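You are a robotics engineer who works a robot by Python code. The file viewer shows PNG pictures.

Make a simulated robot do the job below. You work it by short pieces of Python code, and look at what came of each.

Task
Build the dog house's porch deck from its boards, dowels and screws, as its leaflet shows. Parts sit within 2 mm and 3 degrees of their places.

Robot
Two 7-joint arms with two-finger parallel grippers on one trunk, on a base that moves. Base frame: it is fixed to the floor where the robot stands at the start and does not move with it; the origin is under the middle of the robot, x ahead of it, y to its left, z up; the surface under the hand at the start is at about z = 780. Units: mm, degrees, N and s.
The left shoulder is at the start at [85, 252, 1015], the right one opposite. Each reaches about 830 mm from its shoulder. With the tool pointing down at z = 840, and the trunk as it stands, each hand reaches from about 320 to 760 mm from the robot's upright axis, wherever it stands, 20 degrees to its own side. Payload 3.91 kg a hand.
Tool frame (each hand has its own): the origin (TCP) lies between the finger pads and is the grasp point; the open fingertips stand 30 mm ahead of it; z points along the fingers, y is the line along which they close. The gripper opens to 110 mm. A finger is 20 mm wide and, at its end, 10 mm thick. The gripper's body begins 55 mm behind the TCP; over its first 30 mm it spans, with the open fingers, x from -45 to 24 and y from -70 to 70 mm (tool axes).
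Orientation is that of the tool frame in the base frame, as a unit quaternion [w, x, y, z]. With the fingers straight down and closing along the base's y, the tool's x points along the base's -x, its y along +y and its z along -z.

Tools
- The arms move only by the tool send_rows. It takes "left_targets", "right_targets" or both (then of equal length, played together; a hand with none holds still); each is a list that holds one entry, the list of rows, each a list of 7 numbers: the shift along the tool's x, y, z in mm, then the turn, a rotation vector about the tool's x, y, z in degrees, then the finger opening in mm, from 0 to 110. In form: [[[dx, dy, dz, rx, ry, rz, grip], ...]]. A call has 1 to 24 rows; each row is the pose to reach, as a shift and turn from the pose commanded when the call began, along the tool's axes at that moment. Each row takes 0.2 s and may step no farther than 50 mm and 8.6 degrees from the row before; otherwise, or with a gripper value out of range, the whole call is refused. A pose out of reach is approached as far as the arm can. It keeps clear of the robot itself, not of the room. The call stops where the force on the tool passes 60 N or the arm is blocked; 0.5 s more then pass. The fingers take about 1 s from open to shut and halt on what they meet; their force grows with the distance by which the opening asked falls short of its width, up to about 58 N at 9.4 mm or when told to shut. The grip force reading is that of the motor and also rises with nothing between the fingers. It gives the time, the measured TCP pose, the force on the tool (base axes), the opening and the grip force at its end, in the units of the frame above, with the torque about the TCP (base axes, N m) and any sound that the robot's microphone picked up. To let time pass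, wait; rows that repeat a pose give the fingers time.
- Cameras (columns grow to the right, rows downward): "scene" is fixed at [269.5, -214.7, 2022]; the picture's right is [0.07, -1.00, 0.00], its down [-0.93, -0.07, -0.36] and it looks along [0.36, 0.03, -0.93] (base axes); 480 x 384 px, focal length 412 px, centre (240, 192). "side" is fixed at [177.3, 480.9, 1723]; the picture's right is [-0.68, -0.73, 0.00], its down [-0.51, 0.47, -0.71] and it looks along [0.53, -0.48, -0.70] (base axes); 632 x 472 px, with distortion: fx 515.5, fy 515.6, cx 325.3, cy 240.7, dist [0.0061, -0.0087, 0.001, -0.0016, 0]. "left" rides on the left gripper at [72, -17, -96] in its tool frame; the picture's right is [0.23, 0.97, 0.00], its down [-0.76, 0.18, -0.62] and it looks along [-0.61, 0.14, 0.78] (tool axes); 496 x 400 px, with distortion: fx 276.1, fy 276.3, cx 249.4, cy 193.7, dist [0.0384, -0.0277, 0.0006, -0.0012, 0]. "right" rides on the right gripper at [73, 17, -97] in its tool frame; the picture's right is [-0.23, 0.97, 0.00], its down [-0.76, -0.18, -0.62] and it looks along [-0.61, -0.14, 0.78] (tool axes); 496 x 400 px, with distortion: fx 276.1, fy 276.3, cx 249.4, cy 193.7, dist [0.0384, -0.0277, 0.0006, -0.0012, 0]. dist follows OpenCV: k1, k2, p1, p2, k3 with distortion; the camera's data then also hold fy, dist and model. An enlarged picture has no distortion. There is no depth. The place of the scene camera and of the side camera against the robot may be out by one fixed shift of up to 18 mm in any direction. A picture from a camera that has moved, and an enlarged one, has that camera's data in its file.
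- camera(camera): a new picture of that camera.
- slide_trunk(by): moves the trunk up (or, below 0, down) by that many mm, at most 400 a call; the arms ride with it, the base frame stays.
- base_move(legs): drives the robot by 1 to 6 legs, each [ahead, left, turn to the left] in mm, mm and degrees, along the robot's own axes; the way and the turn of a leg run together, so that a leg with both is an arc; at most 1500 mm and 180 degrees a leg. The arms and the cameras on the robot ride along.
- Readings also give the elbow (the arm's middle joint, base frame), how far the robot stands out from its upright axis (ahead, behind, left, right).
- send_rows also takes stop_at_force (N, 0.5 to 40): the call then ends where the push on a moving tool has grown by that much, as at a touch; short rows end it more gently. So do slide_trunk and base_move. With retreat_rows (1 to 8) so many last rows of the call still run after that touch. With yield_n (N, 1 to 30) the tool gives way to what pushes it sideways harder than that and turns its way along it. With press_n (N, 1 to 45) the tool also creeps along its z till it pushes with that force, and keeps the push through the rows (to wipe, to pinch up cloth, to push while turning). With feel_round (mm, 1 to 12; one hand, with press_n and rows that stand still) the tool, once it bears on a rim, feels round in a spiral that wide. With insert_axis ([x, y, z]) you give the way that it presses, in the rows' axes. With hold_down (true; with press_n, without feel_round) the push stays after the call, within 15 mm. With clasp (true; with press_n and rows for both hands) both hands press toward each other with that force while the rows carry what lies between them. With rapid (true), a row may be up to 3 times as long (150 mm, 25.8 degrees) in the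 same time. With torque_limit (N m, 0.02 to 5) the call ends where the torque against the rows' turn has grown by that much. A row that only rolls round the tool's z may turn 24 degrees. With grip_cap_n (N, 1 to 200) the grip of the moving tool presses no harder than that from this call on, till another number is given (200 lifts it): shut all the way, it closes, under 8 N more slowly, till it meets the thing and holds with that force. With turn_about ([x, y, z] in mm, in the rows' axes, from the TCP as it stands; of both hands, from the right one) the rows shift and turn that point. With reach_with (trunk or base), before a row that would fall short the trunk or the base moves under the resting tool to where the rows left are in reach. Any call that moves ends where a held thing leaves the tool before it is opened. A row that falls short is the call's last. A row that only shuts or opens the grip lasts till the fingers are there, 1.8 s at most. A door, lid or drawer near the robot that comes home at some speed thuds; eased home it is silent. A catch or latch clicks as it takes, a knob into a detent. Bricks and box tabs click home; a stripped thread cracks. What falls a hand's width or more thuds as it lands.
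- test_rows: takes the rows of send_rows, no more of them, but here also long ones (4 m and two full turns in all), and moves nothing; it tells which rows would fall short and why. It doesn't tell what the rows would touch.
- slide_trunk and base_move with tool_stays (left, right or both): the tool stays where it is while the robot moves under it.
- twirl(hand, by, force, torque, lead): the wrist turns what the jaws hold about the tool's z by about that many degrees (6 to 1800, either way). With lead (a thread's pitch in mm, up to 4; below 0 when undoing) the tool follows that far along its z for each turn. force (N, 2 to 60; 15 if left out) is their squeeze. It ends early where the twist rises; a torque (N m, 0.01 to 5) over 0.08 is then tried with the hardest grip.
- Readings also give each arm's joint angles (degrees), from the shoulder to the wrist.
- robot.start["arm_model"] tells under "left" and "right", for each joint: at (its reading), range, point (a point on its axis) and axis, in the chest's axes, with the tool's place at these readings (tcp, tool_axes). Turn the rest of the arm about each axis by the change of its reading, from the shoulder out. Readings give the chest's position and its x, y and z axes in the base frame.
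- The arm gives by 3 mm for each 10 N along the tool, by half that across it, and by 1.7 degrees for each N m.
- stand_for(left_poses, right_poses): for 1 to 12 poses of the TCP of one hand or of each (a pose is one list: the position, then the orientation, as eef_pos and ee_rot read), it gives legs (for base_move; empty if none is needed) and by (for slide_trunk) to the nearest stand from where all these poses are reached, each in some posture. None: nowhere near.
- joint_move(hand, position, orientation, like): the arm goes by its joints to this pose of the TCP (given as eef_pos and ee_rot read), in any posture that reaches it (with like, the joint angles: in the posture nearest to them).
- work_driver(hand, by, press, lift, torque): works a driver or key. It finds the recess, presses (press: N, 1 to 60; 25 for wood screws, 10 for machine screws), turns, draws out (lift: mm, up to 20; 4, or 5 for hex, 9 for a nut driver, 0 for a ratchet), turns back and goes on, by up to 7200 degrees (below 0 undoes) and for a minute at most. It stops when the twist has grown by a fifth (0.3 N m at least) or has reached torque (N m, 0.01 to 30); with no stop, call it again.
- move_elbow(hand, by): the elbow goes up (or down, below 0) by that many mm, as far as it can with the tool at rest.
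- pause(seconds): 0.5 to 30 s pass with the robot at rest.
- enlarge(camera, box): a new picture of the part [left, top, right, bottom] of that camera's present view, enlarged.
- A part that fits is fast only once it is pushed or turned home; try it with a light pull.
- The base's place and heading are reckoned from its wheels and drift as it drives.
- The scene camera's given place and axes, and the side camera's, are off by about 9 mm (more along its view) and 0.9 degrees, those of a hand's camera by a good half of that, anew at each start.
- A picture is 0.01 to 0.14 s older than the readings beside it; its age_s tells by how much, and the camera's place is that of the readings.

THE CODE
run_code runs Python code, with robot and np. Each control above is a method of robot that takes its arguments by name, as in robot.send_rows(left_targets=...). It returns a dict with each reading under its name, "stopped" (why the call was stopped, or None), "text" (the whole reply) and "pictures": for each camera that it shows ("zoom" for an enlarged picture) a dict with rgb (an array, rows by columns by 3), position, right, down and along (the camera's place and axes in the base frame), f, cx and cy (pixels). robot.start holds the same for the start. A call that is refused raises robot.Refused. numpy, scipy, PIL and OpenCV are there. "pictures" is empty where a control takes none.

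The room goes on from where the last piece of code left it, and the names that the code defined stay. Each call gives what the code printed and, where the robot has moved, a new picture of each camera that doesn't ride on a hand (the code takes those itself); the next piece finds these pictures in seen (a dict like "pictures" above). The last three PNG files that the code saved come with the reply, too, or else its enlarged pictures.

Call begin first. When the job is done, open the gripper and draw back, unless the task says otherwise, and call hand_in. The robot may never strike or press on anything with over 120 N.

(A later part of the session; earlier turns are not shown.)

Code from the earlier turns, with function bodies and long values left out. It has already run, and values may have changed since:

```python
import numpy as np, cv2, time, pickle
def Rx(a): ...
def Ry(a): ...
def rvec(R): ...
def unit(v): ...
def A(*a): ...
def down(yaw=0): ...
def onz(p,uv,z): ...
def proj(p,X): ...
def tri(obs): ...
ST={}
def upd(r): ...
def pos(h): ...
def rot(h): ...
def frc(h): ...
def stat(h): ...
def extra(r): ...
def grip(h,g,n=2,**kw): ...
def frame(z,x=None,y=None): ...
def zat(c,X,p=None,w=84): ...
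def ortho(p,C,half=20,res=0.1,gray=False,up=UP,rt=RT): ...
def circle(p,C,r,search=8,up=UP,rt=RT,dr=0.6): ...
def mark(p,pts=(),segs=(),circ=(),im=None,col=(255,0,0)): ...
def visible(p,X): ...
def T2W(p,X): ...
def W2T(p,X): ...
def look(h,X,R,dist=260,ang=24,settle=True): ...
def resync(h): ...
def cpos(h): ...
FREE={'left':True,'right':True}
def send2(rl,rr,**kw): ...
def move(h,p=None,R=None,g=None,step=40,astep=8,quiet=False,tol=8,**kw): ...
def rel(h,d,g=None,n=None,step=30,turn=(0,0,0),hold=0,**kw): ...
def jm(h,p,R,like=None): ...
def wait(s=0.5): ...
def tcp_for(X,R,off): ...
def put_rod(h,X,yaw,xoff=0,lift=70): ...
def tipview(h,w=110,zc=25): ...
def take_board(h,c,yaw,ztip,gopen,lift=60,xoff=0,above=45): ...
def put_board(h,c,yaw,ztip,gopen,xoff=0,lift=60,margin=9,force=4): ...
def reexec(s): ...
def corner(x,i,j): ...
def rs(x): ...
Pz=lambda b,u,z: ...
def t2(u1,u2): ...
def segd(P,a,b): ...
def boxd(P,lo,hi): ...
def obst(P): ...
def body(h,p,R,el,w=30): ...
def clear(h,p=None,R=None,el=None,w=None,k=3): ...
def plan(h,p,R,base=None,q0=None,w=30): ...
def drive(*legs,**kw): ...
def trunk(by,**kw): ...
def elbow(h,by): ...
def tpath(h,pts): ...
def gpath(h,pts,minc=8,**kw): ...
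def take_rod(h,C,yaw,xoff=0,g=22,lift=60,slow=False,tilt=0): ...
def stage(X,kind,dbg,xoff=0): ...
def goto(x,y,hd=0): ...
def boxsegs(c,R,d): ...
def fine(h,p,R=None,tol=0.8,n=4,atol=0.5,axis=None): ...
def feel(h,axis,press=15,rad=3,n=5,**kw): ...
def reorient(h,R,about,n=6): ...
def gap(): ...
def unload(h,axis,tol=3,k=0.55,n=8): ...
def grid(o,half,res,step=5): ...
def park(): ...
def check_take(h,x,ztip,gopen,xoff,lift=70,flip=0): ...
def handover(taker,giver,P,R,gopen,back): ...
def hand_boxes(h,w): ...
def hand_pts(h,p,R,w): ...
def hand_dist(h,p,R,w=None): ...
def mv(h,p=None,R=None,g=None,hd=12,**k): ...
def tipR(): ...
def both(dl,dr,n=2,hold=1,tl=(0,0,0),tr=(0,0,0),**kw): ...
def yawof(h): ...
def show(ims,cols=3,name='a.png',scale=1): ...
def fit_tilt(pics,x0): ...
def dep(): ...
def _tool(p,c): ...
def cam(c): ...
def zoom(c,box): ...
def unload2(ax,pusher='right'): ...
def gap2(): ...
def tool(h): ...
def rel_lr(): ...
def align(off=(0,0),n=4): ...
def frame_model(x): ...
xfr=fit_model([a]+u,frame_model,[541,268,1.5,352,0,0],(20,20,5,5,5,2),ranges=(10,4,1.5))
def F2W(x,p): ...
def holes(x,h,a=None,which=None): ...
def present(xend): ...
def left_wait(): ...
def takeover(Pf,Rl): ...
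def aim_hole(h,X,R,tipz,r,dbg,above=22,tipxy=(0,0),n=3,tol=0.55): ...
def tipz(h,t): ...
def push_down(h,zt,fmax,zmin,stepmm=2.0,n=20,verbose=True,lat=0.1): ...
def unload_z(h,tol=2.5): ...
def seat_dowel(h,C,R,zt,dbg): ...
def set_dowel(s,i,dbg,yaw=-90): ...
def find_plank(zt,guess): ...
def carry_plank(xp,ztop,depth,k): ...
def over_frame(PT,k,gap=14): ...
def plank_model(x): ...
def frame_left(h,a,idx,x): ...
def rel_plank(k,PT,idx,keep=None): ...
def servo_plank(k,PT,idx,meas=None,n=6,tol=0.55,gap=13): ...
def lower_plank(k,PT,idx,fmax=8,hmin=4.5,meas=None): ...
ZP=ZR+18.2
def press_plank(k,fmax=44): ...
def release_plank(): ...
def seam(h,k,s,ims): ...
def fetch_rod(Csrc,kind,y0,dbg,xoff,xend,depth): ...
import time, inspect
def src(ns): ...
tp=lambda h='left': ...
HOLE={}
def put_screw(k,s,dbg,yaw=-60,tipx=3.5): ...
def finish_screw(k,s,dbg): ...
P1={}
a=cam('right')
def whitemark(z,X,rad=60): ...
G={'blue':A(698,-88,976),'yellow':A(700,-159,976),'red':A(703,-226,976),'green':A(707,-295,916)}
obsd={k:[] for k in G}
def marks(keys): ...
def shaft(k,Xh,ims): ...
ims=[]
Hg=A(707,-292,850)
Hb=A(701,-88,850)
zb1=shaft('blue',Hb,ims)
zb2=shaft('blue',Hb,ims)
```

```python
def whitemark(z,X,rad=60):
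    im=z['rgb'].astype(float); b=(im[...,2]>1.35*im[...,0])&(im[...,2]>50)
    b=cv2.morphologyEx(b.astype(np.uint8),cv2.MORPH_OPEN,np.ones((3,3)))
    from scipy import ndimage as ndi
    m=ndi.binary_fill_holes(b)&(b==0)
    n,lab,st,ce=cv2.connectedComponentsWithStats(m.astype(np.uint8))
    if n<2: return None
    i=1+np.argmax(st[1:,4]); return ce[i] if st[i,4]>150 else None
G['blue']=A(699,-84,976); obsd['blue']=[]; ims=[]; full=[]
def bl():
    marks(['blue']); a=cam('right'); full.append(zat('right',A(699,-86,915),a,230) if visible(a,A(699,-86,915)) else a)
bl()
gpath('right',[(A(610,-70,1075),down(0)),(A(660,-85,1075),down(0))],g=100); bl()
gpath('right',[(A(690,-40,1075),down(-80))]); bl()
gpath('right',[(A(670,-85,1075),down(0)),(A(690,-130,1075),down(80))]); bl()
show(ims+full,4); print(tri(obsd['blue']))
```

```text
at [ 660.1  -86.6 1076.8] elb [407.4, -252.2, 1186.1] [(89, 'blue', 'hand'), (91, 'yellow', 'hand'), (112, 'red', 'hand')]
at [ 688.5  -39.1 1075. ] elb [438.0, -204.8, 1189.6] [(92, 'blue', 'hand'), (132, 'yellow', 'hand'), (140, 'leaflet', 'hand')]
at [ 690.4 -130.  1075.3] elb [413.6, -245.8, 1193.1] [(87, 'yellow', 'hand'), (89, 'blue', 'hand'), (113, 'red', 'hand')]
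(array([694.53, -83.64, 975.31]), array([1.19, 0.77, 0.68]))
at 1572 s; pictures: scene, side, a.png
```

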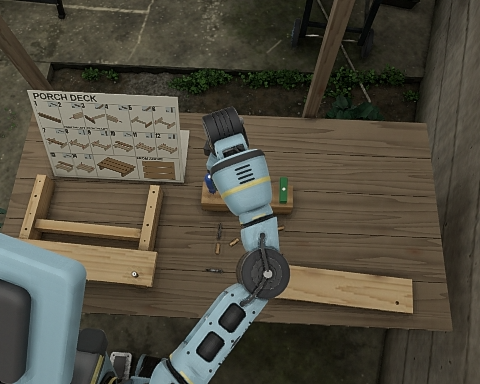

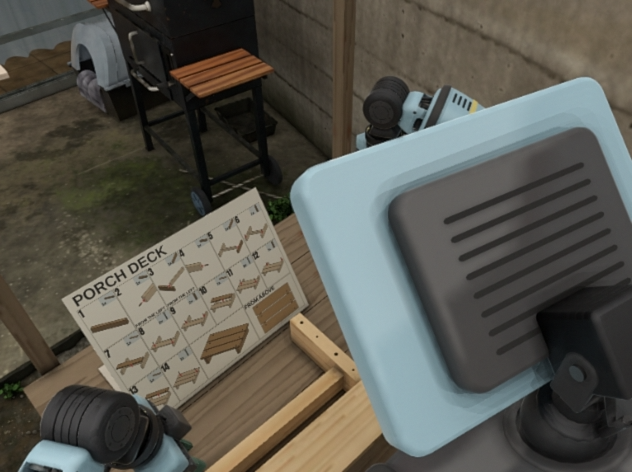

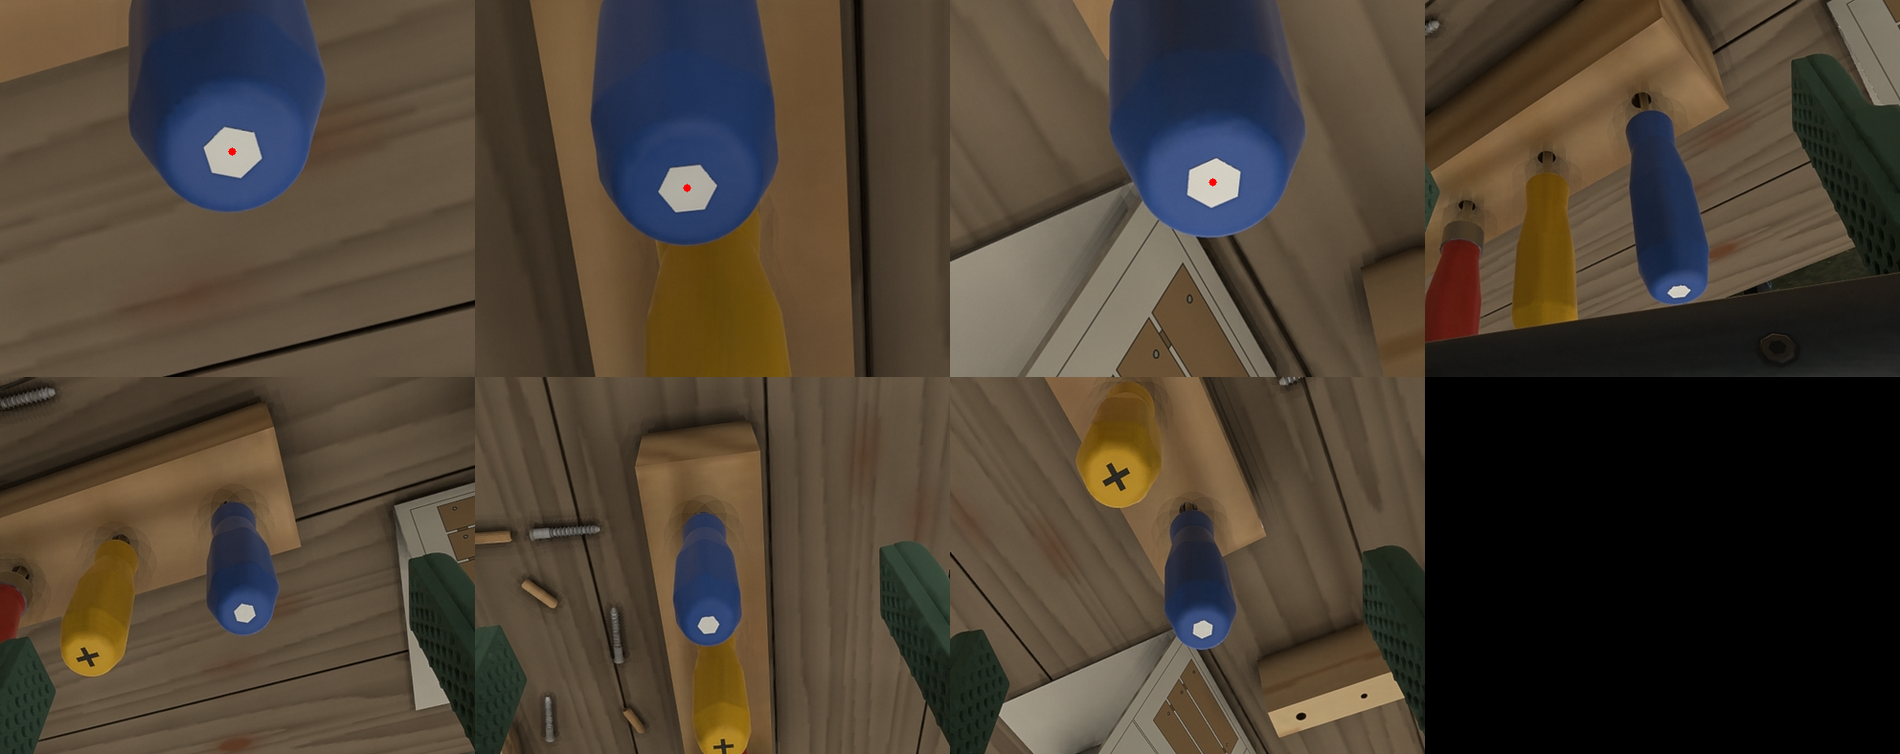

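```python
from scipy import ndimage as ndi
def bluemask(im):
    im=im.astype(float); b=((im[...,2]>1.25*im[...,0])&(im[...,2]>1.15*im[...,1])&(im[...,2]>30)).astype(np.uint8)
    b=cv2.morphologyEx(b,cv2.MORPH_OPEN,np.ones((2,2))); lab,n=ndi.label(b); i=1+np.argmax(ndi.sum(b,lab,range(1,n+1)))
    return ndi.binary_fill_holes(lab==i)
Tb=A(694.5,-83.6,975.3)
gpath('right',[(A(600,-85,1075),down(0)),(A(560,-85,1010),down(0)@Ry(-25))],g=100); wait(); a=cam('right'); v1=zat('right',A(696,-86,918),a,170)
gpath('right',[(A(590,10,1030),down(-35)@Ry(-25))],g=100); wait(); a=cam('right'); v2=zat('right',A(696,-86,918),a,170)
gpath('right',[(A(650,50,1040),down(-65)@Ry(-25))],g=100); wait(); a=cam('right'); v3=zat('right',A(696,-86,918),a,170)
ims=[]
for z in(v1,v2,v3):
    v=Tb-z['position']; v[2]=0; v=unit(v); rt=np.cross(v,A(0,0,1.))
    o=ortho(z,A(Tb[0],Tb[1],915),75,0.25,up=A(0,0,1.),rt=rt); m=bluemask(o.astype(np.uint8)); out=[]
    for zz in(950,940,930,920,910,900,890,880):
        r=int((990-zz)/0.25); c=np.where(m[r])[0]
        if len(c): out.append((zz,round((c[0]+c[-1]+1)/2*.25-75,1),round((c[-1]+1-c[0])*.25,1)))
    print(np.round(rt,2),out); ims.append(grid(np.clip(o*1.3,0,255),75,0.25,10))
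show(ims,3)
```

```text
at [ 558.5  -82.7 1009.4] elb [315.6, -343.9, 1150.2] [(113, 'blue', 'hand'), (117, 'yellow', 'hand'), (138, 'red', 'hand')]
at [ 592.8    8.9 1028.4] elb [422.9, -231.3, 1170.7] [(124, 'blue', 'hand'), (164, 'yellow', 'hand'), (189, 'rack', 'hand')]
at [ 648.5   49.8 1039.6] elb [454.8, -141.4, 1224.5] [(134, 'blue', 'hand'), (150, 'leaflet', 'hand'), (192, 'yellow', 'hand')]
[-0.07 -1.    0.  ] [(950, np.float64(0.0), np.float64(31.0)), (940, np.float64(0.0), np.float64(30.0)), (930, np.float64(0.5), np.float64(30.0)), (920, np.float64(0.0), np.float64(28.0)), (910, np.float64(0.4), np.float64(24.8)), (900, np.float64(1.0), np.float64(22.0)), (890, np.float64(1.6), np.float64(21.8)), (880, np.float64(1.9), np.float64(23.2))]
[-0.68 -0.73  0.  ] [(950, np.float64(0.6), np.float64(30.8)), (940, np.float64(0.8), np.float64(30.0)), (930, np.float64(0.9), np.float64(29.8)), (920, np.float64(1.1), np.float64(29.2)), (910, np.float64(1.2), np.float64(26.0)), (900, np.float64(1.2), np.float64(23.0)), (890, np.float64(1.2), np.float64(21.5)), (880, np.float64(1.4), np.float64(23.2))]
[-0.95 -0.31  0.  ] [(950, np.float64(0.8), np.float64(29.0)), (940, np.float64(0.9), np.float64(28.8)), (930, np.float64(0.8), np.float64(28.5)), (920, np.float64(0.9), np.float64(28.2)), (910, np.float64(1.1), np.float64(24.8)), (900, np.float64(1.4), np.float64(21.8)), (890, np.float64(1.6), np.float64(21.8)), (880, np.float64(1.6), np.float64(23.2))]
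at 1580 s; pictures: scene, side, a.png
```

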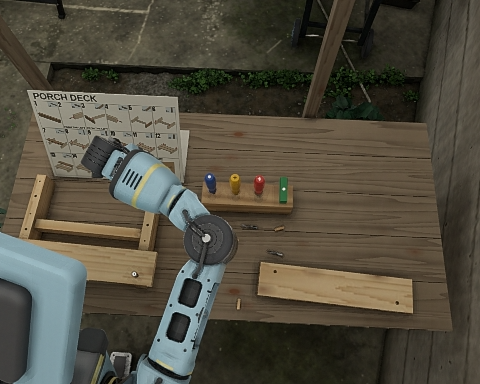

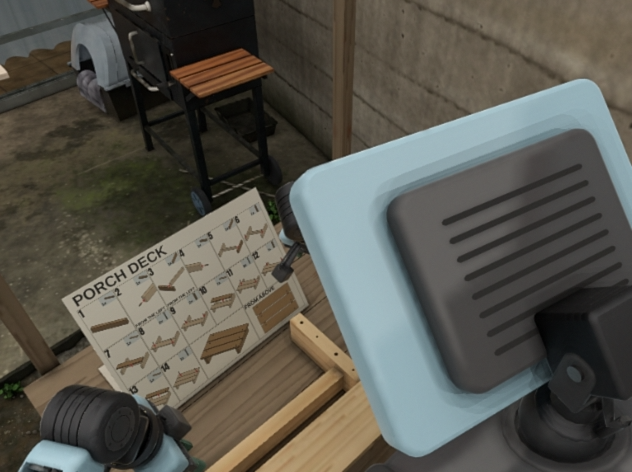

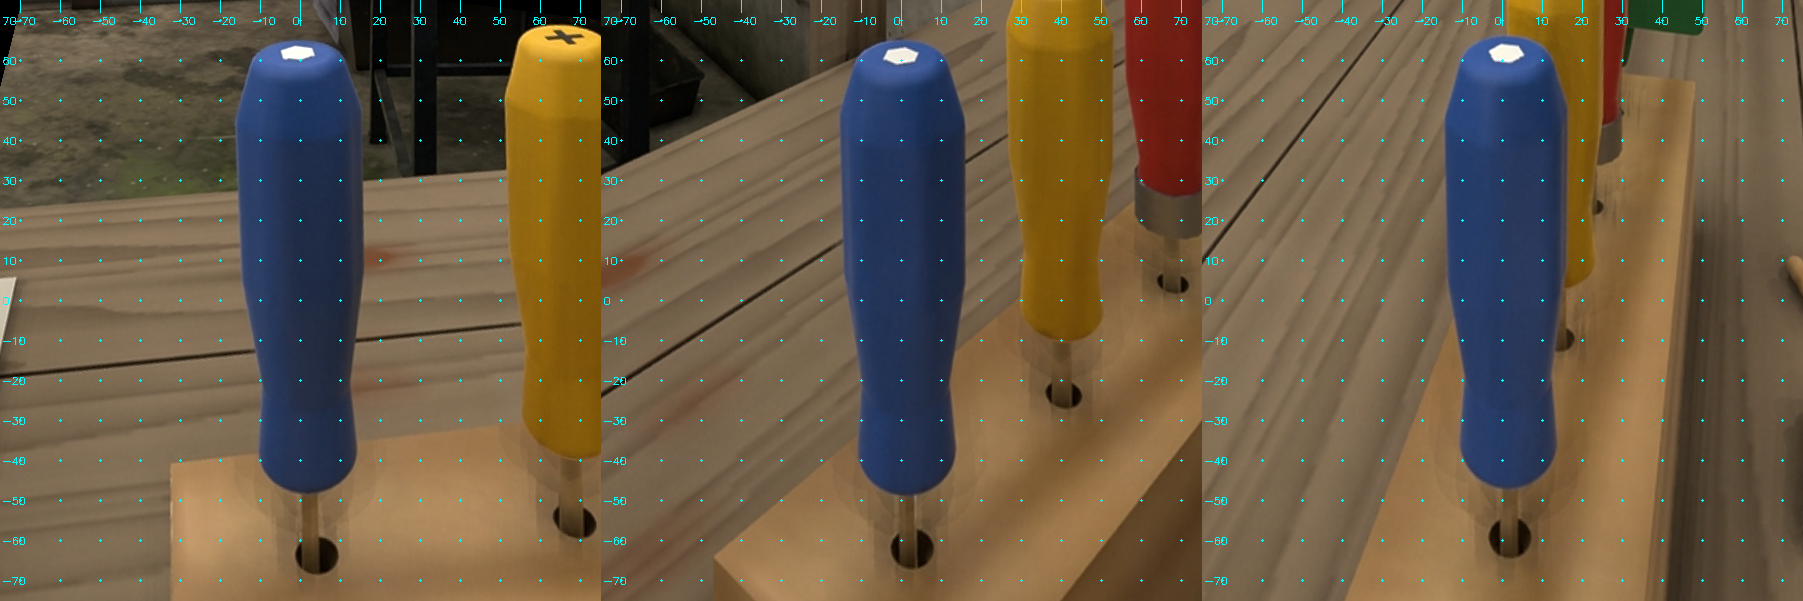

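```python
ims=[]
for z,u in obsd['blue']:
    c=onz(z,u,975.3); o=ortho(z,c,22,0.1); ims.append(grid(np.clip(o*1.6,0,255),22,0.1,5))
    g=o.astype(float); m=(g[...,0]>0.75*g[...,2]); lab,n=ndi.label(m); m=lab==lab[220,220]; yy,xx=np.nonzero(m)
    w=(-(yy-yy.mean()))+1j*(-(xx-xx.mean())); print(c,'corner dir',np.degrees(np.angle((w**6).sum()))/6)
show(ims,3)
Hb=np.mean([circle(zz,A(696,-88,850),5.5,6)[0] for zz in(zb1,zb2)],0); print(Hb,[circle(zz,A(696,-88,850),5.5,6) for zz in(zb1,zb2)])
```

```text
[693.17 -83.59 975.3 ] corner dir 5.1171742930086745
[695.12 -84.23 975.3 ] corner dir 4.538868084941732
[695.03 -83.05 975.3 ] corner dir 4.758588930681904
[695.33 -88.81 850.  ] [(array([695.99, -88.61, 850.  ]), np.float64(5.468750199528083), 0.030506494048022862, np.float64(0.8333333333333334)), (array([694.66, -89.  , 850.  ]), np.float64(5.444166619128638), 0.04549944984738128, np.float64(0.8472222222222222))]
at 1580 s; pictures: a.png
```

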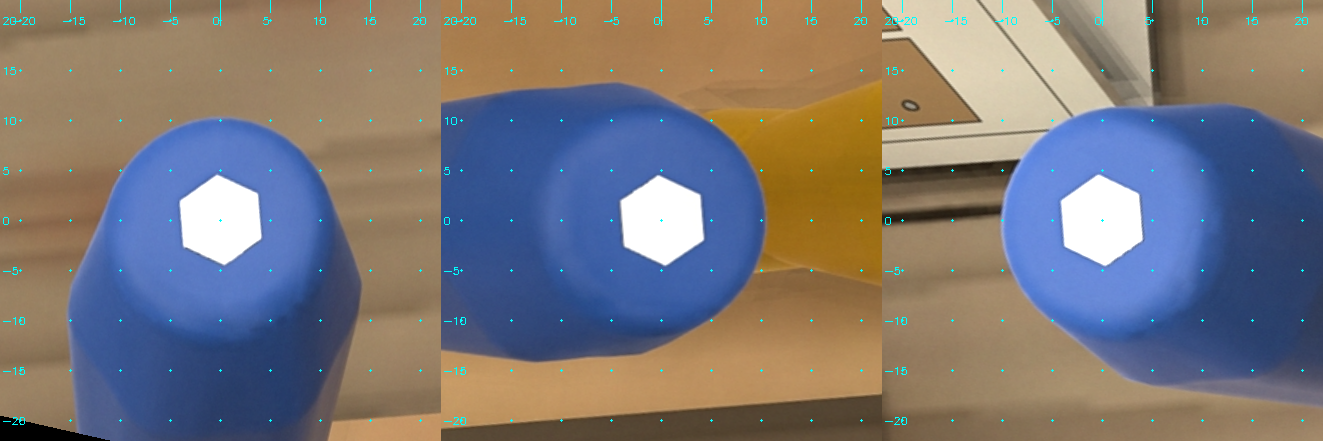

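```python
Tb=A(694.3,-83.4,975.5); ub=unit(A(0,0.027,1)); Rb=frame(-ub,x=down(-85)[:,0]); Pb=Tb-ub*40
print(Rb,tpath('right',[(Pb+ub*100,Rb),(Pb,Rb)]))
gpath('right',[(Pb+ub*110,Rb)],g=56)
print(clear('right',Pb,Rb,np.array(ST['right_elbow']),56,k=6))
mv('right',Pb+ub*75,Rb,step=15); fine('right',Pb+ub*75,Rb,atol=0.3); wait()
z=zat('right',Tb,None,130); u=whitemark(z,Tb); c=onz(z,u,975.5); print(c,W2T(z,c))
show([mark(z,segs=[(T2W(z,(0,0,0)),T2W(z,(0,0,60)))],pts=[Tb])])
```

```text
[[-0.09  1.   -0.  ]
 [ 1.    0.09 -0.03]
 [-0.03 -0.   -1.  ]] ok
at [ 695.6  -82.8 1045.6] elb [426.9, -228.0, 1203.5] [(55, 'blue', 'hand'), (80, 'yellow', 'hand'), (133, 'red', 'hand')]
[(-16, 'blue', 'hand'), (24, 'yellow', 'hand'), (73, 'rack', 'hand'), (83, 'red', 'hand'), (117, 'leaflet', 'hand'), (172, 'T', 'hand')]
[693.53 -84.27 975.5 ] [-1.08  0.36 34.84]
at 1583 s; pictures: scene, side, a.png
```

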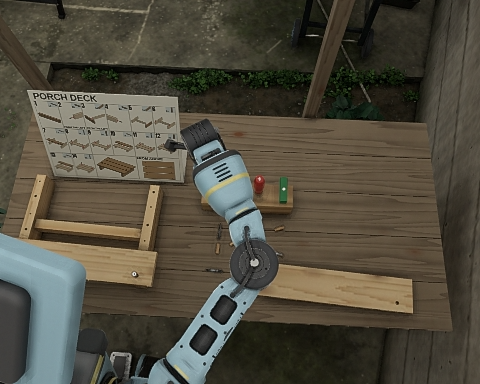

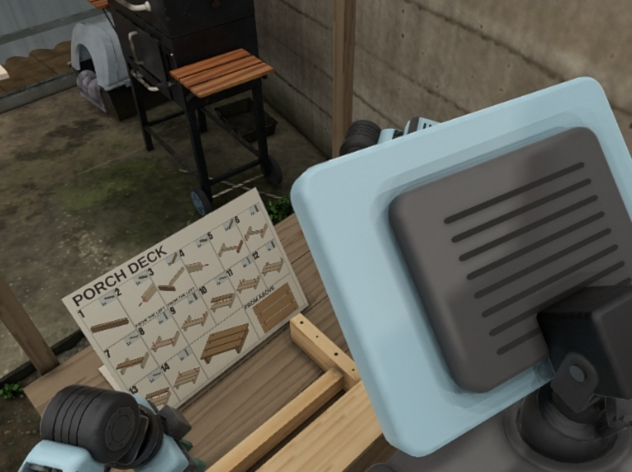

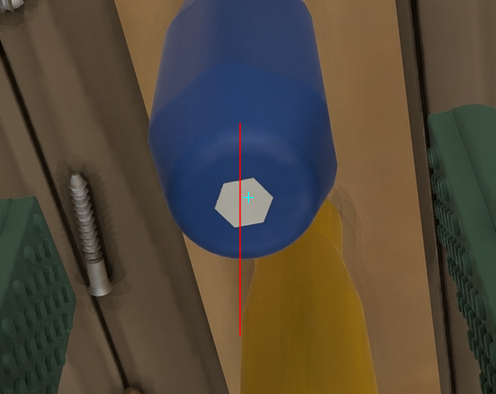

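```python
r=move('right',Pb,Rb,step=6,stop_at_force=4); print(r['stopped'],pos('right'))
assert not r['stopped']
fine('right',Pb,Rb,tol=0.7,atol=0.3); wait(); z0=tipview('right',150,40)
FREE['right']=False
grip('right',36,1); grip('right',0,3,grip_cap_n=200); wait(); stat('right'); Pgrab,Rgrab=tool('right'); print(Pgrab)
z1=tipview('right',150,40)
r=rel('right',ub*20,n=8,stop_at_force=8); print(r['stopped']); stat('right')
show([z0,z1,tipview('right',150,40)],3)
```

```text
None [694.  -85.1 935.6]
right p [694.1 -84.9 936. ] z [0.003, -0.027, -1.0] y [0.996, 0.089, 0.0] F [-0.2 -0.1  0.7] T [-0.01, -0.04, 0.02] w 26.7 g 57.6 q [107.7, 34.4, -89.9, 68.7, 85.7, -86.7, 119.2] elb [422.1, -228.5, 1151.0]
[694.43 -85.83 937.01]
None
right p [694.1 -85.4 955.7] z [-0.0, -0.03, -1.0] y [0.996, 0.089, -0.003] F [-0.1 -0.2 -0.2] T [0.0, -0.02, 0.02] w 26.7 g 58.3 q [111.1, 34.7, -91.6, 69.7, 88.0, -87.7, 119.8] elb [425.8, -233.3, 1164.5]
at 1592 s; pictures: scene, side, a.png
```

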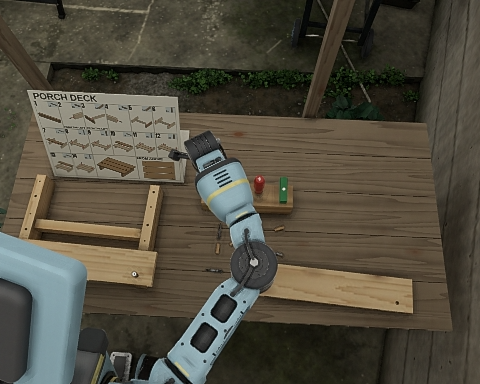

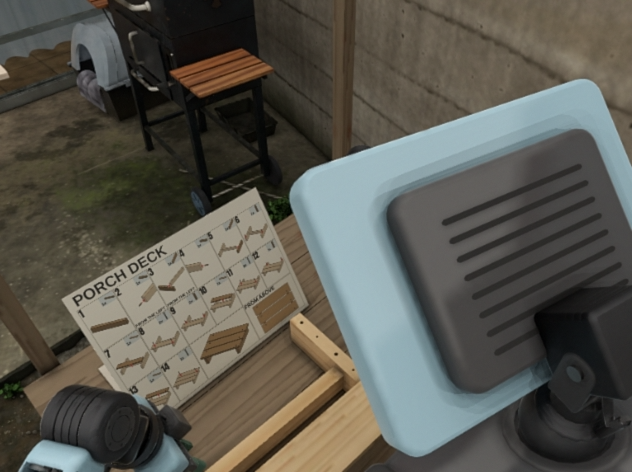

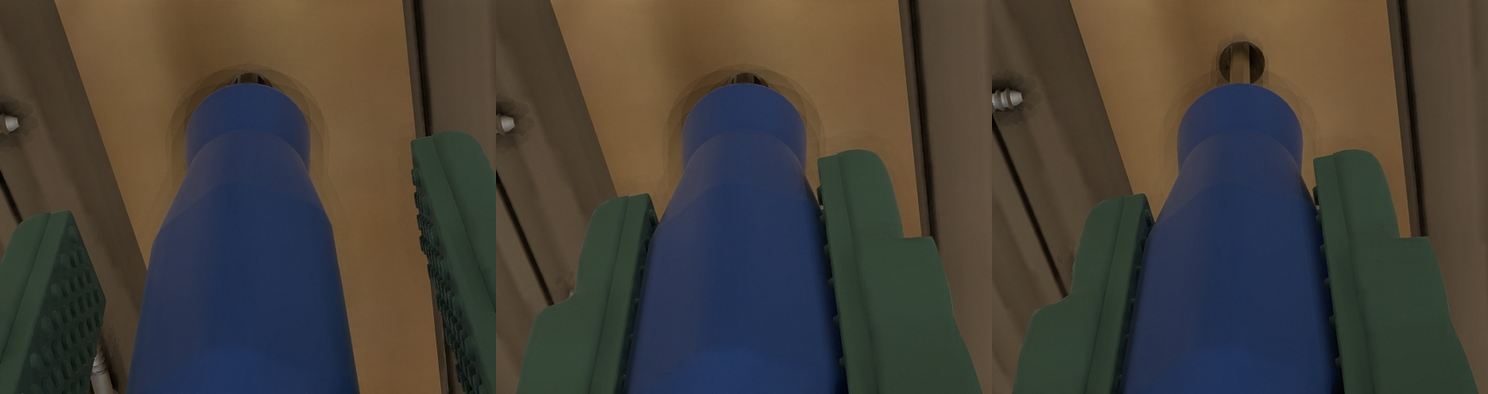

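```python
r=rel('right',ub*75,n=15,stop_at_force=8); print(r['stopped']); FREE['right']=True; wait()
a=cam('right'); z=zat('right',A(695.3,-88.8,850),a,84); ch=circle(z,A(695.3,-88.8,850),5.5,6); print(ch)
zt=tipview('right',84,145)
print(tpath('right',[(A(600,-40,1090),down(-85)),(A(520,120,1090),down(-30))]))
show([mark(z,circ=[(ch[0],ch[1])]),mark(zt,pts=[T2W(zt,(0,0,q)) for q in(130,140,150,160)])],2,scale=1.5); stat('right')
```

```text
None
(array([695.02, -88.34, 850.  ]), np.float64(5.4791172990949795), 0.03193460719226123, np.float64(0.9444444444444444))
ok
right p [ 695.   -82.6 1031.8] z [-0.0, -0.027, -1.0] y [0.996, 0.089, -0.003] F [ 0.3  1.2 -0.7] T [0.03, -0.01, 0.0] w 26.7 g 58.2 q [116.9, 34.3, -88.0, 69.1, 90.1, -95.7, 119.5] elb [427.7, -223.1, 1193.5]
at 1596 s; pictures: scene, side, a.png
```

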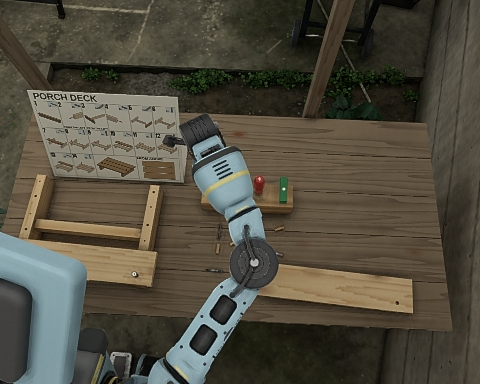

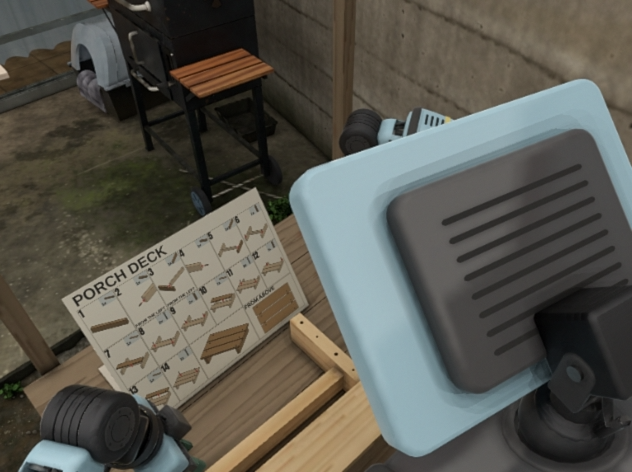

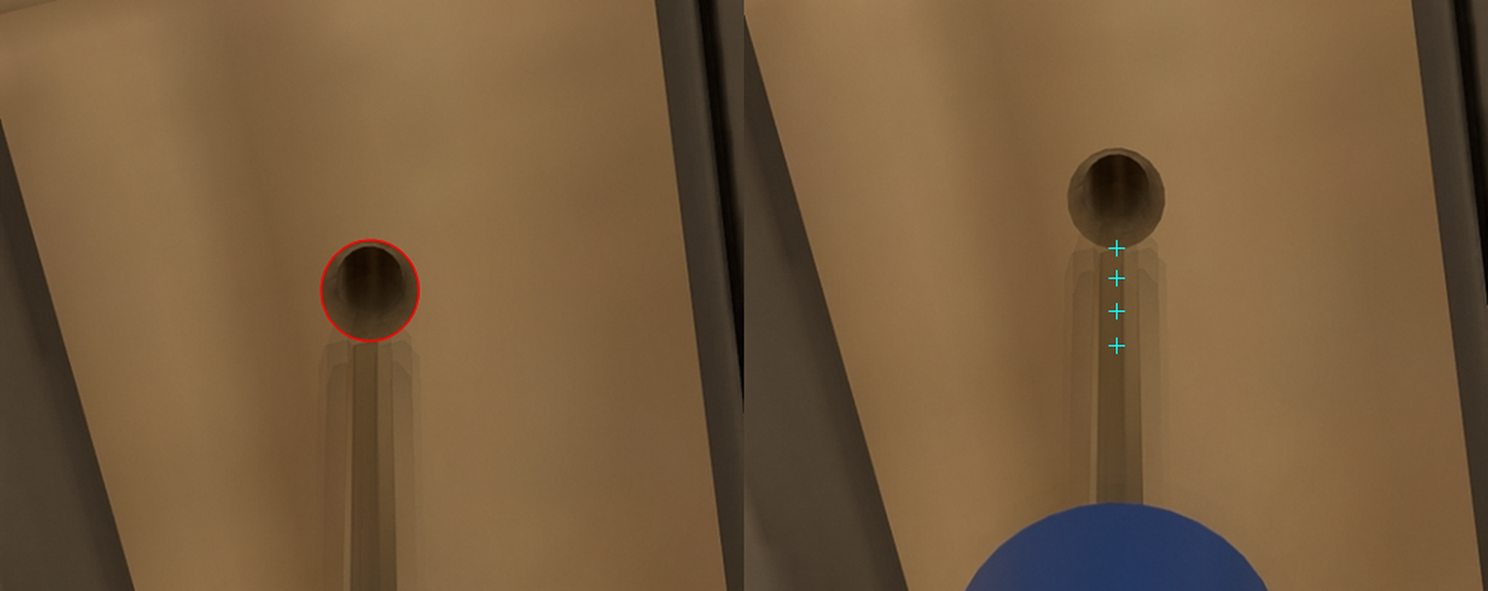

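```python
HBLUE=A(695.2,-88.6,850)
mv('right',A(690,-80,1090),down(-85),step=25); mv('right',A(520,120,1095),down(-60))
Xt=A(520,120,1095-151)
Rv=Rx(-45)@down(-90)
look('left',Xt+A(0,0,10),Rv,250,ang=24); stat('left')
ims=[]; TO=[]
for yw in(-60,0,90):
    mv('right',A(520,120,1095),down(yw)); wait(); pr_,Rr_=tool('right'); Xt=pr_+Rr_@A(0,0,151)
    a=cam('left'); z=zat('left',Xt+A(0,0,25),a,130); TO.append((z,pr_,Rr_))
    v=Xt-z['position']; v[2]=0; v=unit(v); rt=np.cross(v,A(0,0,1.))
    o=ortho(z,Xt+A(0,0,20),30,0.1,up=-Rr_[:,2],rt=unit(np.cross(v,-Rr_[:,2]))); ims.append(grid(np.clip(o*1.5,0,255),30,0.1,5)); print(yw,Rr_.T@rt)
show(ims,3)
```

```text
left p [ 515.9  235.9 1026.1] z [0.003, -0.708, -0.706] y [1.0, 0.001, 0.003] F [-0.5  0.  -0.6] T [0.0, 0.03, -0.01] w 24.6 g 0.1 q [101.6, 44.3, -79.1, 117.0, 100.1, -53.7, -22.8] elb [390.1, 651.9, 1129.9]
-60 [ 0.42 -0.91 -0.  ]
0 [ 1.   -0.09 -0.  ]
90 [0.08 1.   0.  ]
at 1609 s; pictures: scene, side, a.png
```

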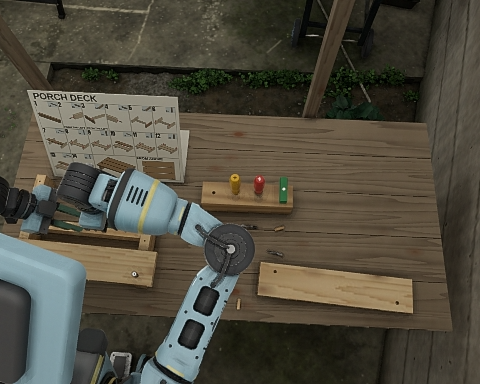

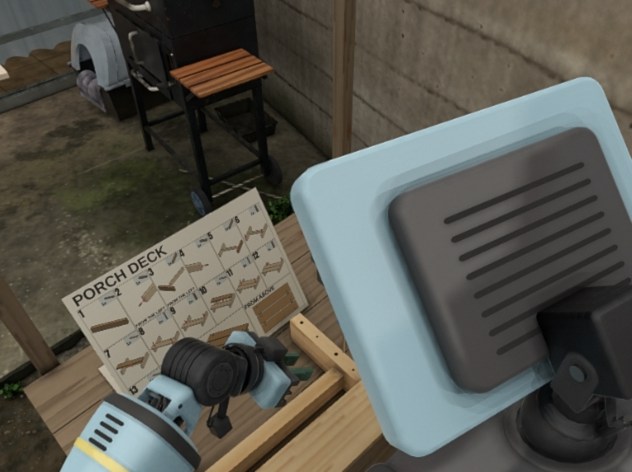

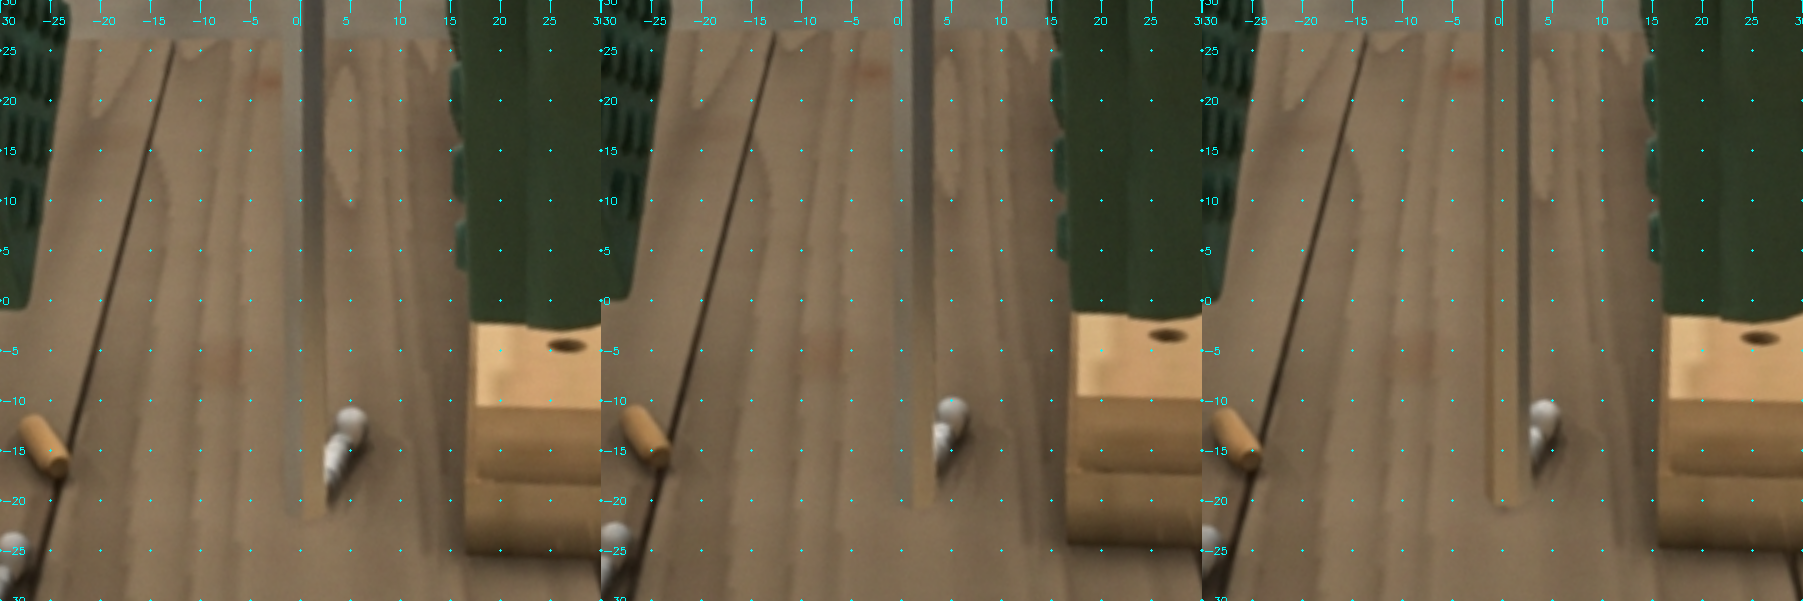

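```python
DT=A(0.5,0,151)
def headfit(z,X,dbg=None,half=11):
    """screw head (grey disc r=5, dark socket) in the plane through X"""
    o=ortho(z,X,half,0.05).astype(float); sat=(o.max(2)-o.min(2))/(o.max(2)+1); m=ndi.binary_opening((sat<0.22)&(o.max(2)>0.55*np.percentile(o.max(2),90)),iterations=3)
    lab,n=ndi.label(m); i=1+np.argmax(ndi.sum(m,lab,range(1,n+1))); m=ndi.binary_fill_holes(lab==i)
    d=ndi.distance_transform_edt(m); yy,xx=np.unravel_index(np.argmax(d),d.shape); c=X+A(half-yy*0.05,half-xx*0.05,0)
    if dbg is not None:
        im=np.clip(o*1.3,0,255).astype(np.uint8).copy(); cv2.circle(im,(int(xx),int(yy)),int(d.max()),(255,0,0),1); dbg.append(im)
    return c,d.max()*0.05
C=HOLE[(0,-1)]; Hh=C+A(0,0,27.5); R=down(30)
mv('left',A(500,330,1040),Rx(-35)@down(-90),g=70)
print(tpath('right',[(Hh-R@DT+A(0,0,35),R),(C-R@DT,R)]))
mv('right',Hh-R@DT+A(0,0,35),R); wait()
look('left',Hh,Rx(-40)@down(-90),250,ang=24)
dbg=[]; zr=zat('right',Hh,None,84); zl=zat('left',Hh,None,100)
cr,r1=headfit(zr,Hh,dbg); cl,r2=headfit(zl,Hh,dbg); print(cr,r1,cl,r2)
print(tri([(zr,proj(zr,cr)),(zl,proj(zl,cl))]))
show([zr,zl]+dbg,4); stat('right')
```

```text
ok
[419.36  85.67 896.3 ] 5.033140172894056 [418.41  85.77 896.3 ] 4.712218161333365
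Traceback (most recent call last):
  File "code139", line 17, in <module>
    print(tri([(zr,proj(zr,cr)),(zl,proj(zl,cl))]))
          ~~~^^^^^^^^^^^^^^^^^^^^^^^^^^^^^^^^^^^^^
IndexError: index 1 is out of bounds for axis 0 with size 1
at 1615 s; pictures: scene, side, 2341_zoom.png, 2343_zoom.png
```

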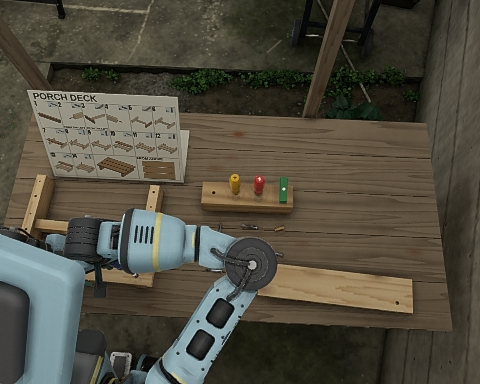

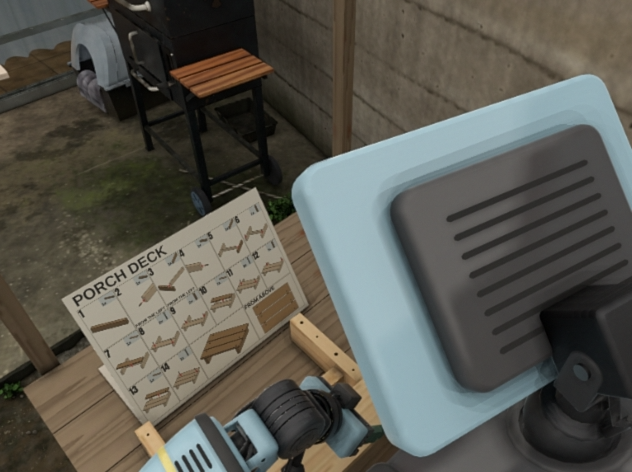

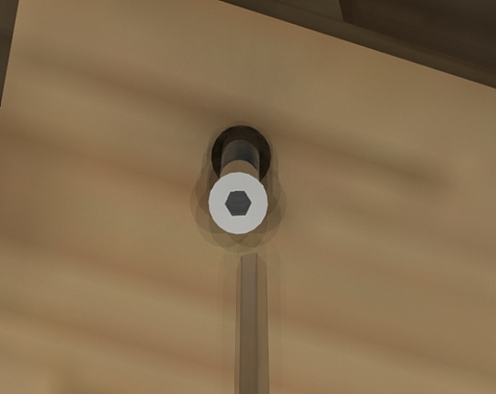

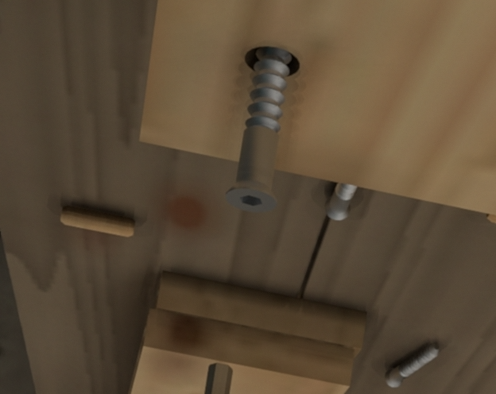

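```python
def pj(p,X): return np.array(proj(p,X)).ravel()[:2]
Hh,res=tri([(zr,pj(zr,cr)),(zl,pj(zl,cl))]); print(Hh,res)
dtip=lambda:pos('right')+rot('right')@DT
Hh=A(cr[0],cr[1],897)
mv('right',Hh-R@DT+A(0,0,7),R,step=10); fine('right',Hh-R@DT+A(0,0,7),R,tol=0.6,atol=0.3); wait()
print(dtip()-Hh)
zr=zat('right',Hh,None,84); zl=zat('left',Hh,None,84)
show([zr['rgb']*1.3,np.rot90(zl['rgb'],2)*1.5],2)
```

```text
[418.86  85.66 896.37] [0.46 0.46]
[ 1.05 -0.58  6.6 ]
at 1619 s; pictures: scene, side, a.png
```

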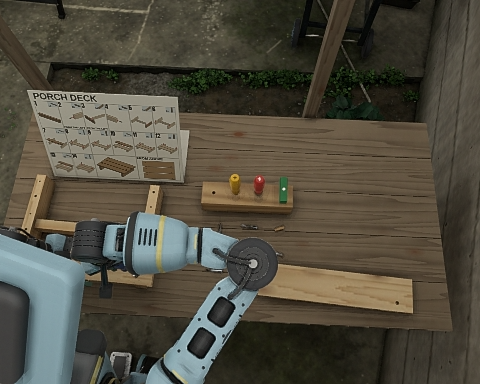

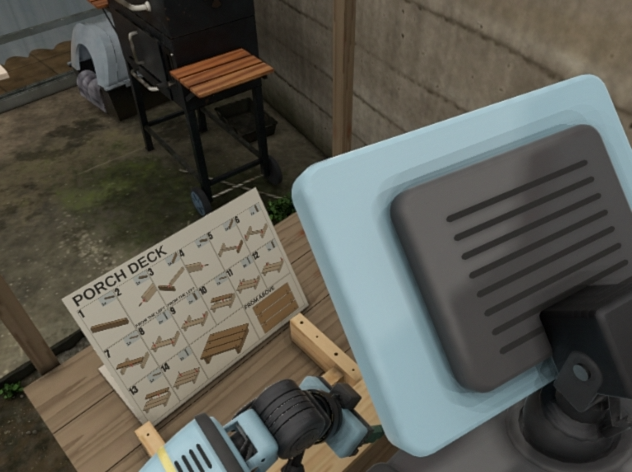

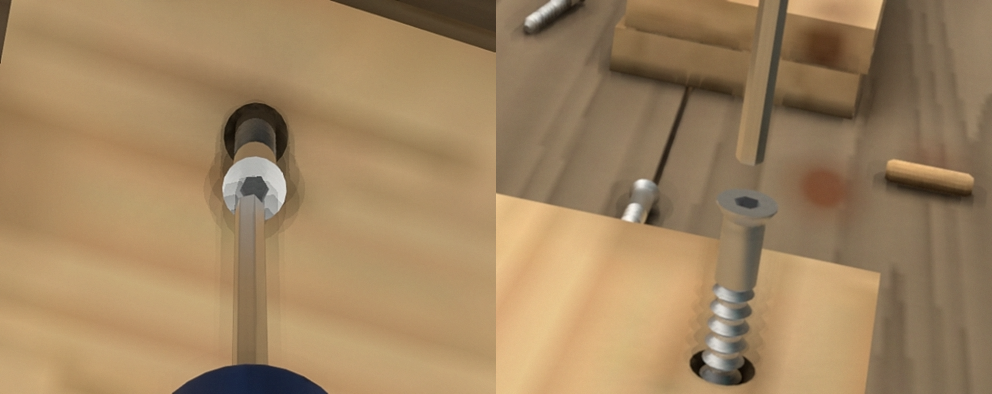

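```python
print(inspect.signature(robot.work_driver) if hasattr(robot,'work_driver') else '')
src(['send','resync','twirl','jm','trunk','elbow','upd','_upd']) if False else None
print([n for n in ('upd','_upd','update','take','absorb','send','resync') if n in globals()])
import dis
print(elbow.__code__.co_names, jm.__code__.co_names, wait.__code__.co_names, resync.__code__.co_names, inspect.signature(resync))
```

```text
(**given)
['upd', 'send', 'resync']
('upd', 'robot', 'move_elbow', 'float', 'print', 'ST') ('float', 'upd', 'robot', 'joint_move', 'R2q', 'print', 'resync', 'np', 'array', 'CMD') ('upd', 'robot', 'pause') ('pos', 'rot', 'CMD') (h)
at 1619 s; pictures: none, as the robot has not moved
```

```python
def wd(by,press=25,lift=5,**kw):
    r=robot.work_driver(hand='right',by=by,press=press,lift=lift,**kw); upd(r); resync('right'); print(r['stopped']); return r
FREE['right']=False
r=wd(720); print(r['text'][:2500]); print(dtip()-Hh)
zr=zat('right',Hh-A(0,0,8),None,84); zl=zat('left',Hh-A(0,0,8),None,84)
show([zr['rgb']*1.3,np.rot90(zl['rgb'],2)*1.5],2)
```

```text
None
clock: 1681.1
left_eef_pos: [411.8, 195.2, 977.5]
left_ee_rot: [0.242, 0.664, 0.665, -0.242]
left_ft_force: [0.7, 0.8, 0.3]
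left_wrist_torque: [-0.01, -0.01, -0.02]
left_width: 70.1
left_grasp_force: 0.1
left_joint angles: [97.2, 39.0, -86.2, 133.6, 74.3, -54.0, 4.9]
left_elbow: [403.2, 626.1, 1108.2]
right_eef_pos: [417.4, 85.5, 1040.3]
right_ee_rot: [0.002, 0.339, 0.941, 0.001]
right_ft_force: [0.7, -0.1, -1.7]
right_wrist_torque: [0.02, -0.01, -0.01]
right_width: 26.7
right_grasp_force: 58.0
right_joint angles: [111.3, 32.5, -78.8, 130.1, 96.1, -98.7, 137.3]
right_elbow: [428.3, -218.7, 1181.7]
trunk travel left (down, up): [-438.0, 76.0]
robot x, y, heading: [79.9, 190.5, 0.1]
stands out: [414.0, 280.0, 503.0, 473.0]
chest position: [115.0, 188.7, 1186.3]
chest axes: [[0.9253, -0.0023, -0.3791], [0.0025, 1.0, 0.0], [0.3791, -0.0009, 0.9253]]
turned: 718.0
[-1.67  0.23 -7.7 ]
at 1681 s; pictures: scene, side, a.png
```

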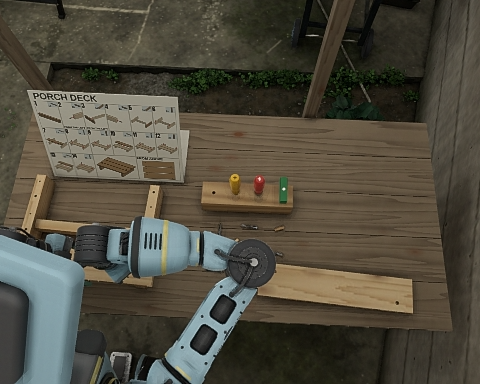

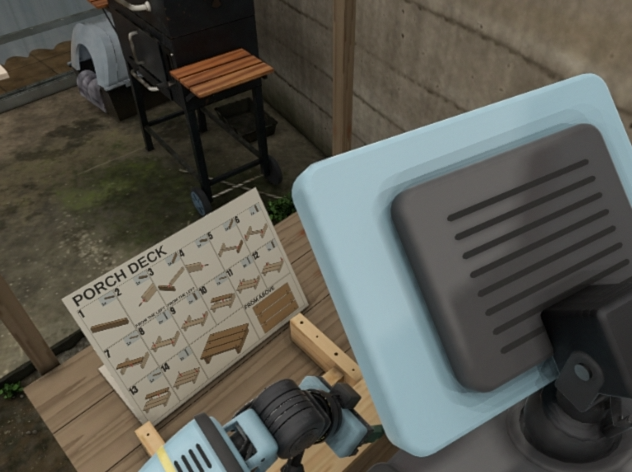

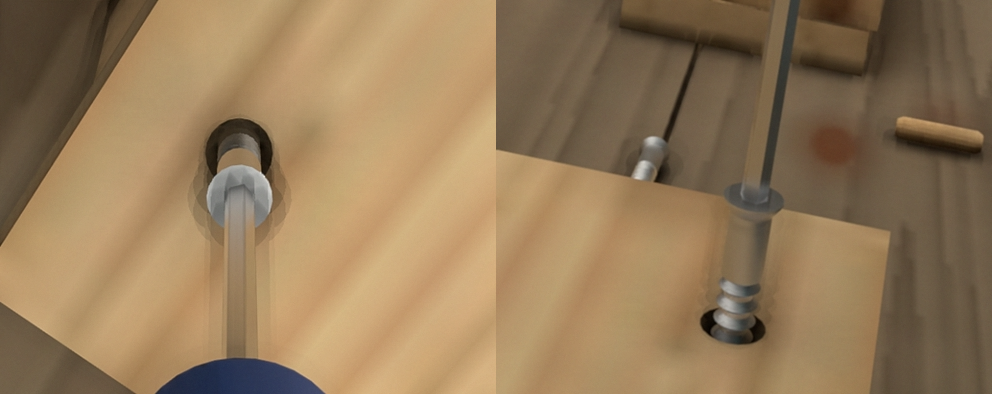

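```python
def hold_deck(X,yaw=-90,f=22):
    R=down(yaw); FREE['left']=True
    mv('left',A(X[0],X[1],max(X[2]+130,cpos('left')[2])),R,g=0); mv('left',X+A(0,0,30+12),R,step=20); FREE['left']=False
    r=rel('left',A(0,0,-16),n=12,stop_at_force=3); assert r['stopped']
    for i in range(8):
        if frc('left')[2]>f-2: break
        rel('left',A(0,0,-min(3,(f-frc('left')[2])*0.3)),n=2,hold=1)
    print('holding at',tipz('left',30)-X,frc('left'))
def let_deck():
    unload_z('left'); FREE['left']=True; rel('left',A(0,0,90),step=25)
def right_up():
    t=dtip(); Rn=frame(A(0,0,-1.),x=rot('right')[:,0]); lean=np.degrees(np.arccos(-rot('right')[2,2]))
    if lean>0.6:
        rel('right',(t-Rn@DT)-pos('right'),turn=rvec(Rn@rot('right').T),n=3,hold=1)
    return lean
mv('left',A(440,340,1010),Rx(-20)@down(-90))
hold_deck(F2W(xfr,(-104,90,ZP)))
t0=time.time(); r=wd(1500); print({k:v for k,v in r.items() if k not in('text','pictures') and not k.startswith(('left','right','chest','stands','trunk','robot'))}); print(dtip()-Hh, rot('right')[:,2],frc('right'),frc('left'),time.time()-t0)
show([zat('right',dtip(),None,84)['rgb']*1.3])
```

```text
holding at [0.5  1.04 0.2 ] [-1.4  3.  22.9]
None
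{'stopped': None, 'clock': 1742.4, 'turned': 966.0}
[ -0.94  -0.36 -13.6 ] [-0. -0. -1.] [ 0.4 -0.1 -1.3] [-0.5 -0.4 19.4] 274.92118096351624
at 1742 s; pictures: scene, side, a.png
```

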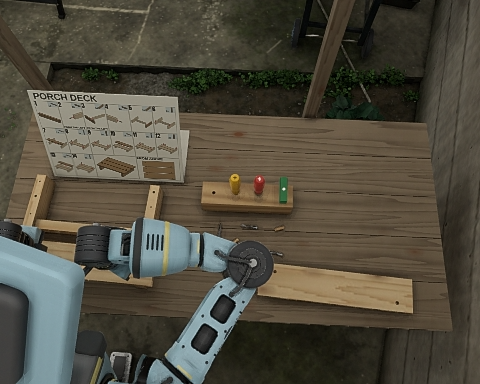

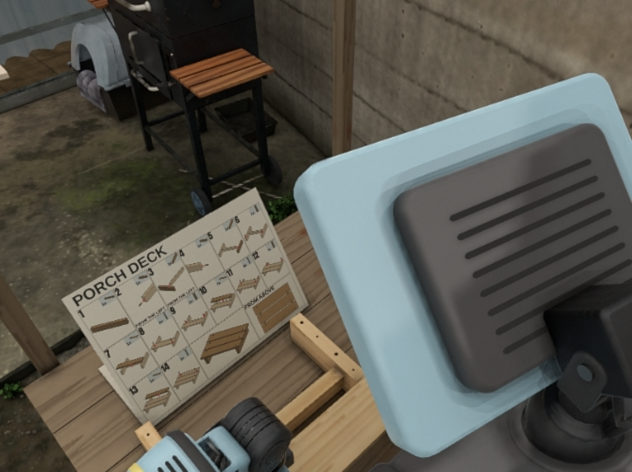

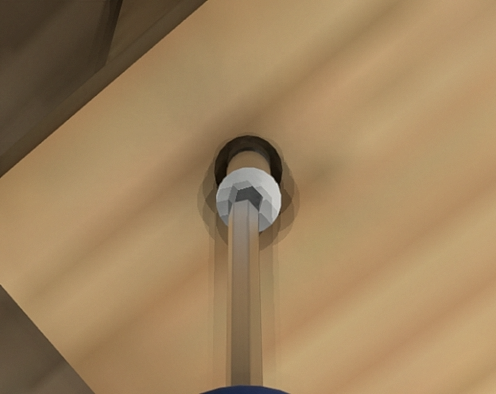

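```python
def wdr(by,**kw):
    right_up(); t0=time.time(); r=wd(by,**kw)
    print({k:v for k,v in r.items() if k not in('text','pictures') and not k.startswith(('left','right','chest','stands','trunk','robot'))}, extra(r))
    print('tip over plank',dtip()-A(Hh[0],Hh[1],ZP), rot('right')[:,2],'FR',frc('right'),'FL',frc('left'),'w',ST['right_width'],round(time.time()-t0),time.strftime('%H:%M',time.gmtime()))
    return r
r=wdr(1500)
show([zat('right',dtip(),None,84)['rgb']*1.3])
```

```text
None
{'stopped': None, 'clock': 1794.8, 'turned': 964.0} turned: 964.0
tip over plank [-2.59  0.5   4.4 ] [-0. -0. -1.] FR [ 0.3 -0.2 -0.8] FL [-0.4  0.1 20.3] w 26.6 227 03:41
at 1795 s; pictures: scene, side, a.png
```

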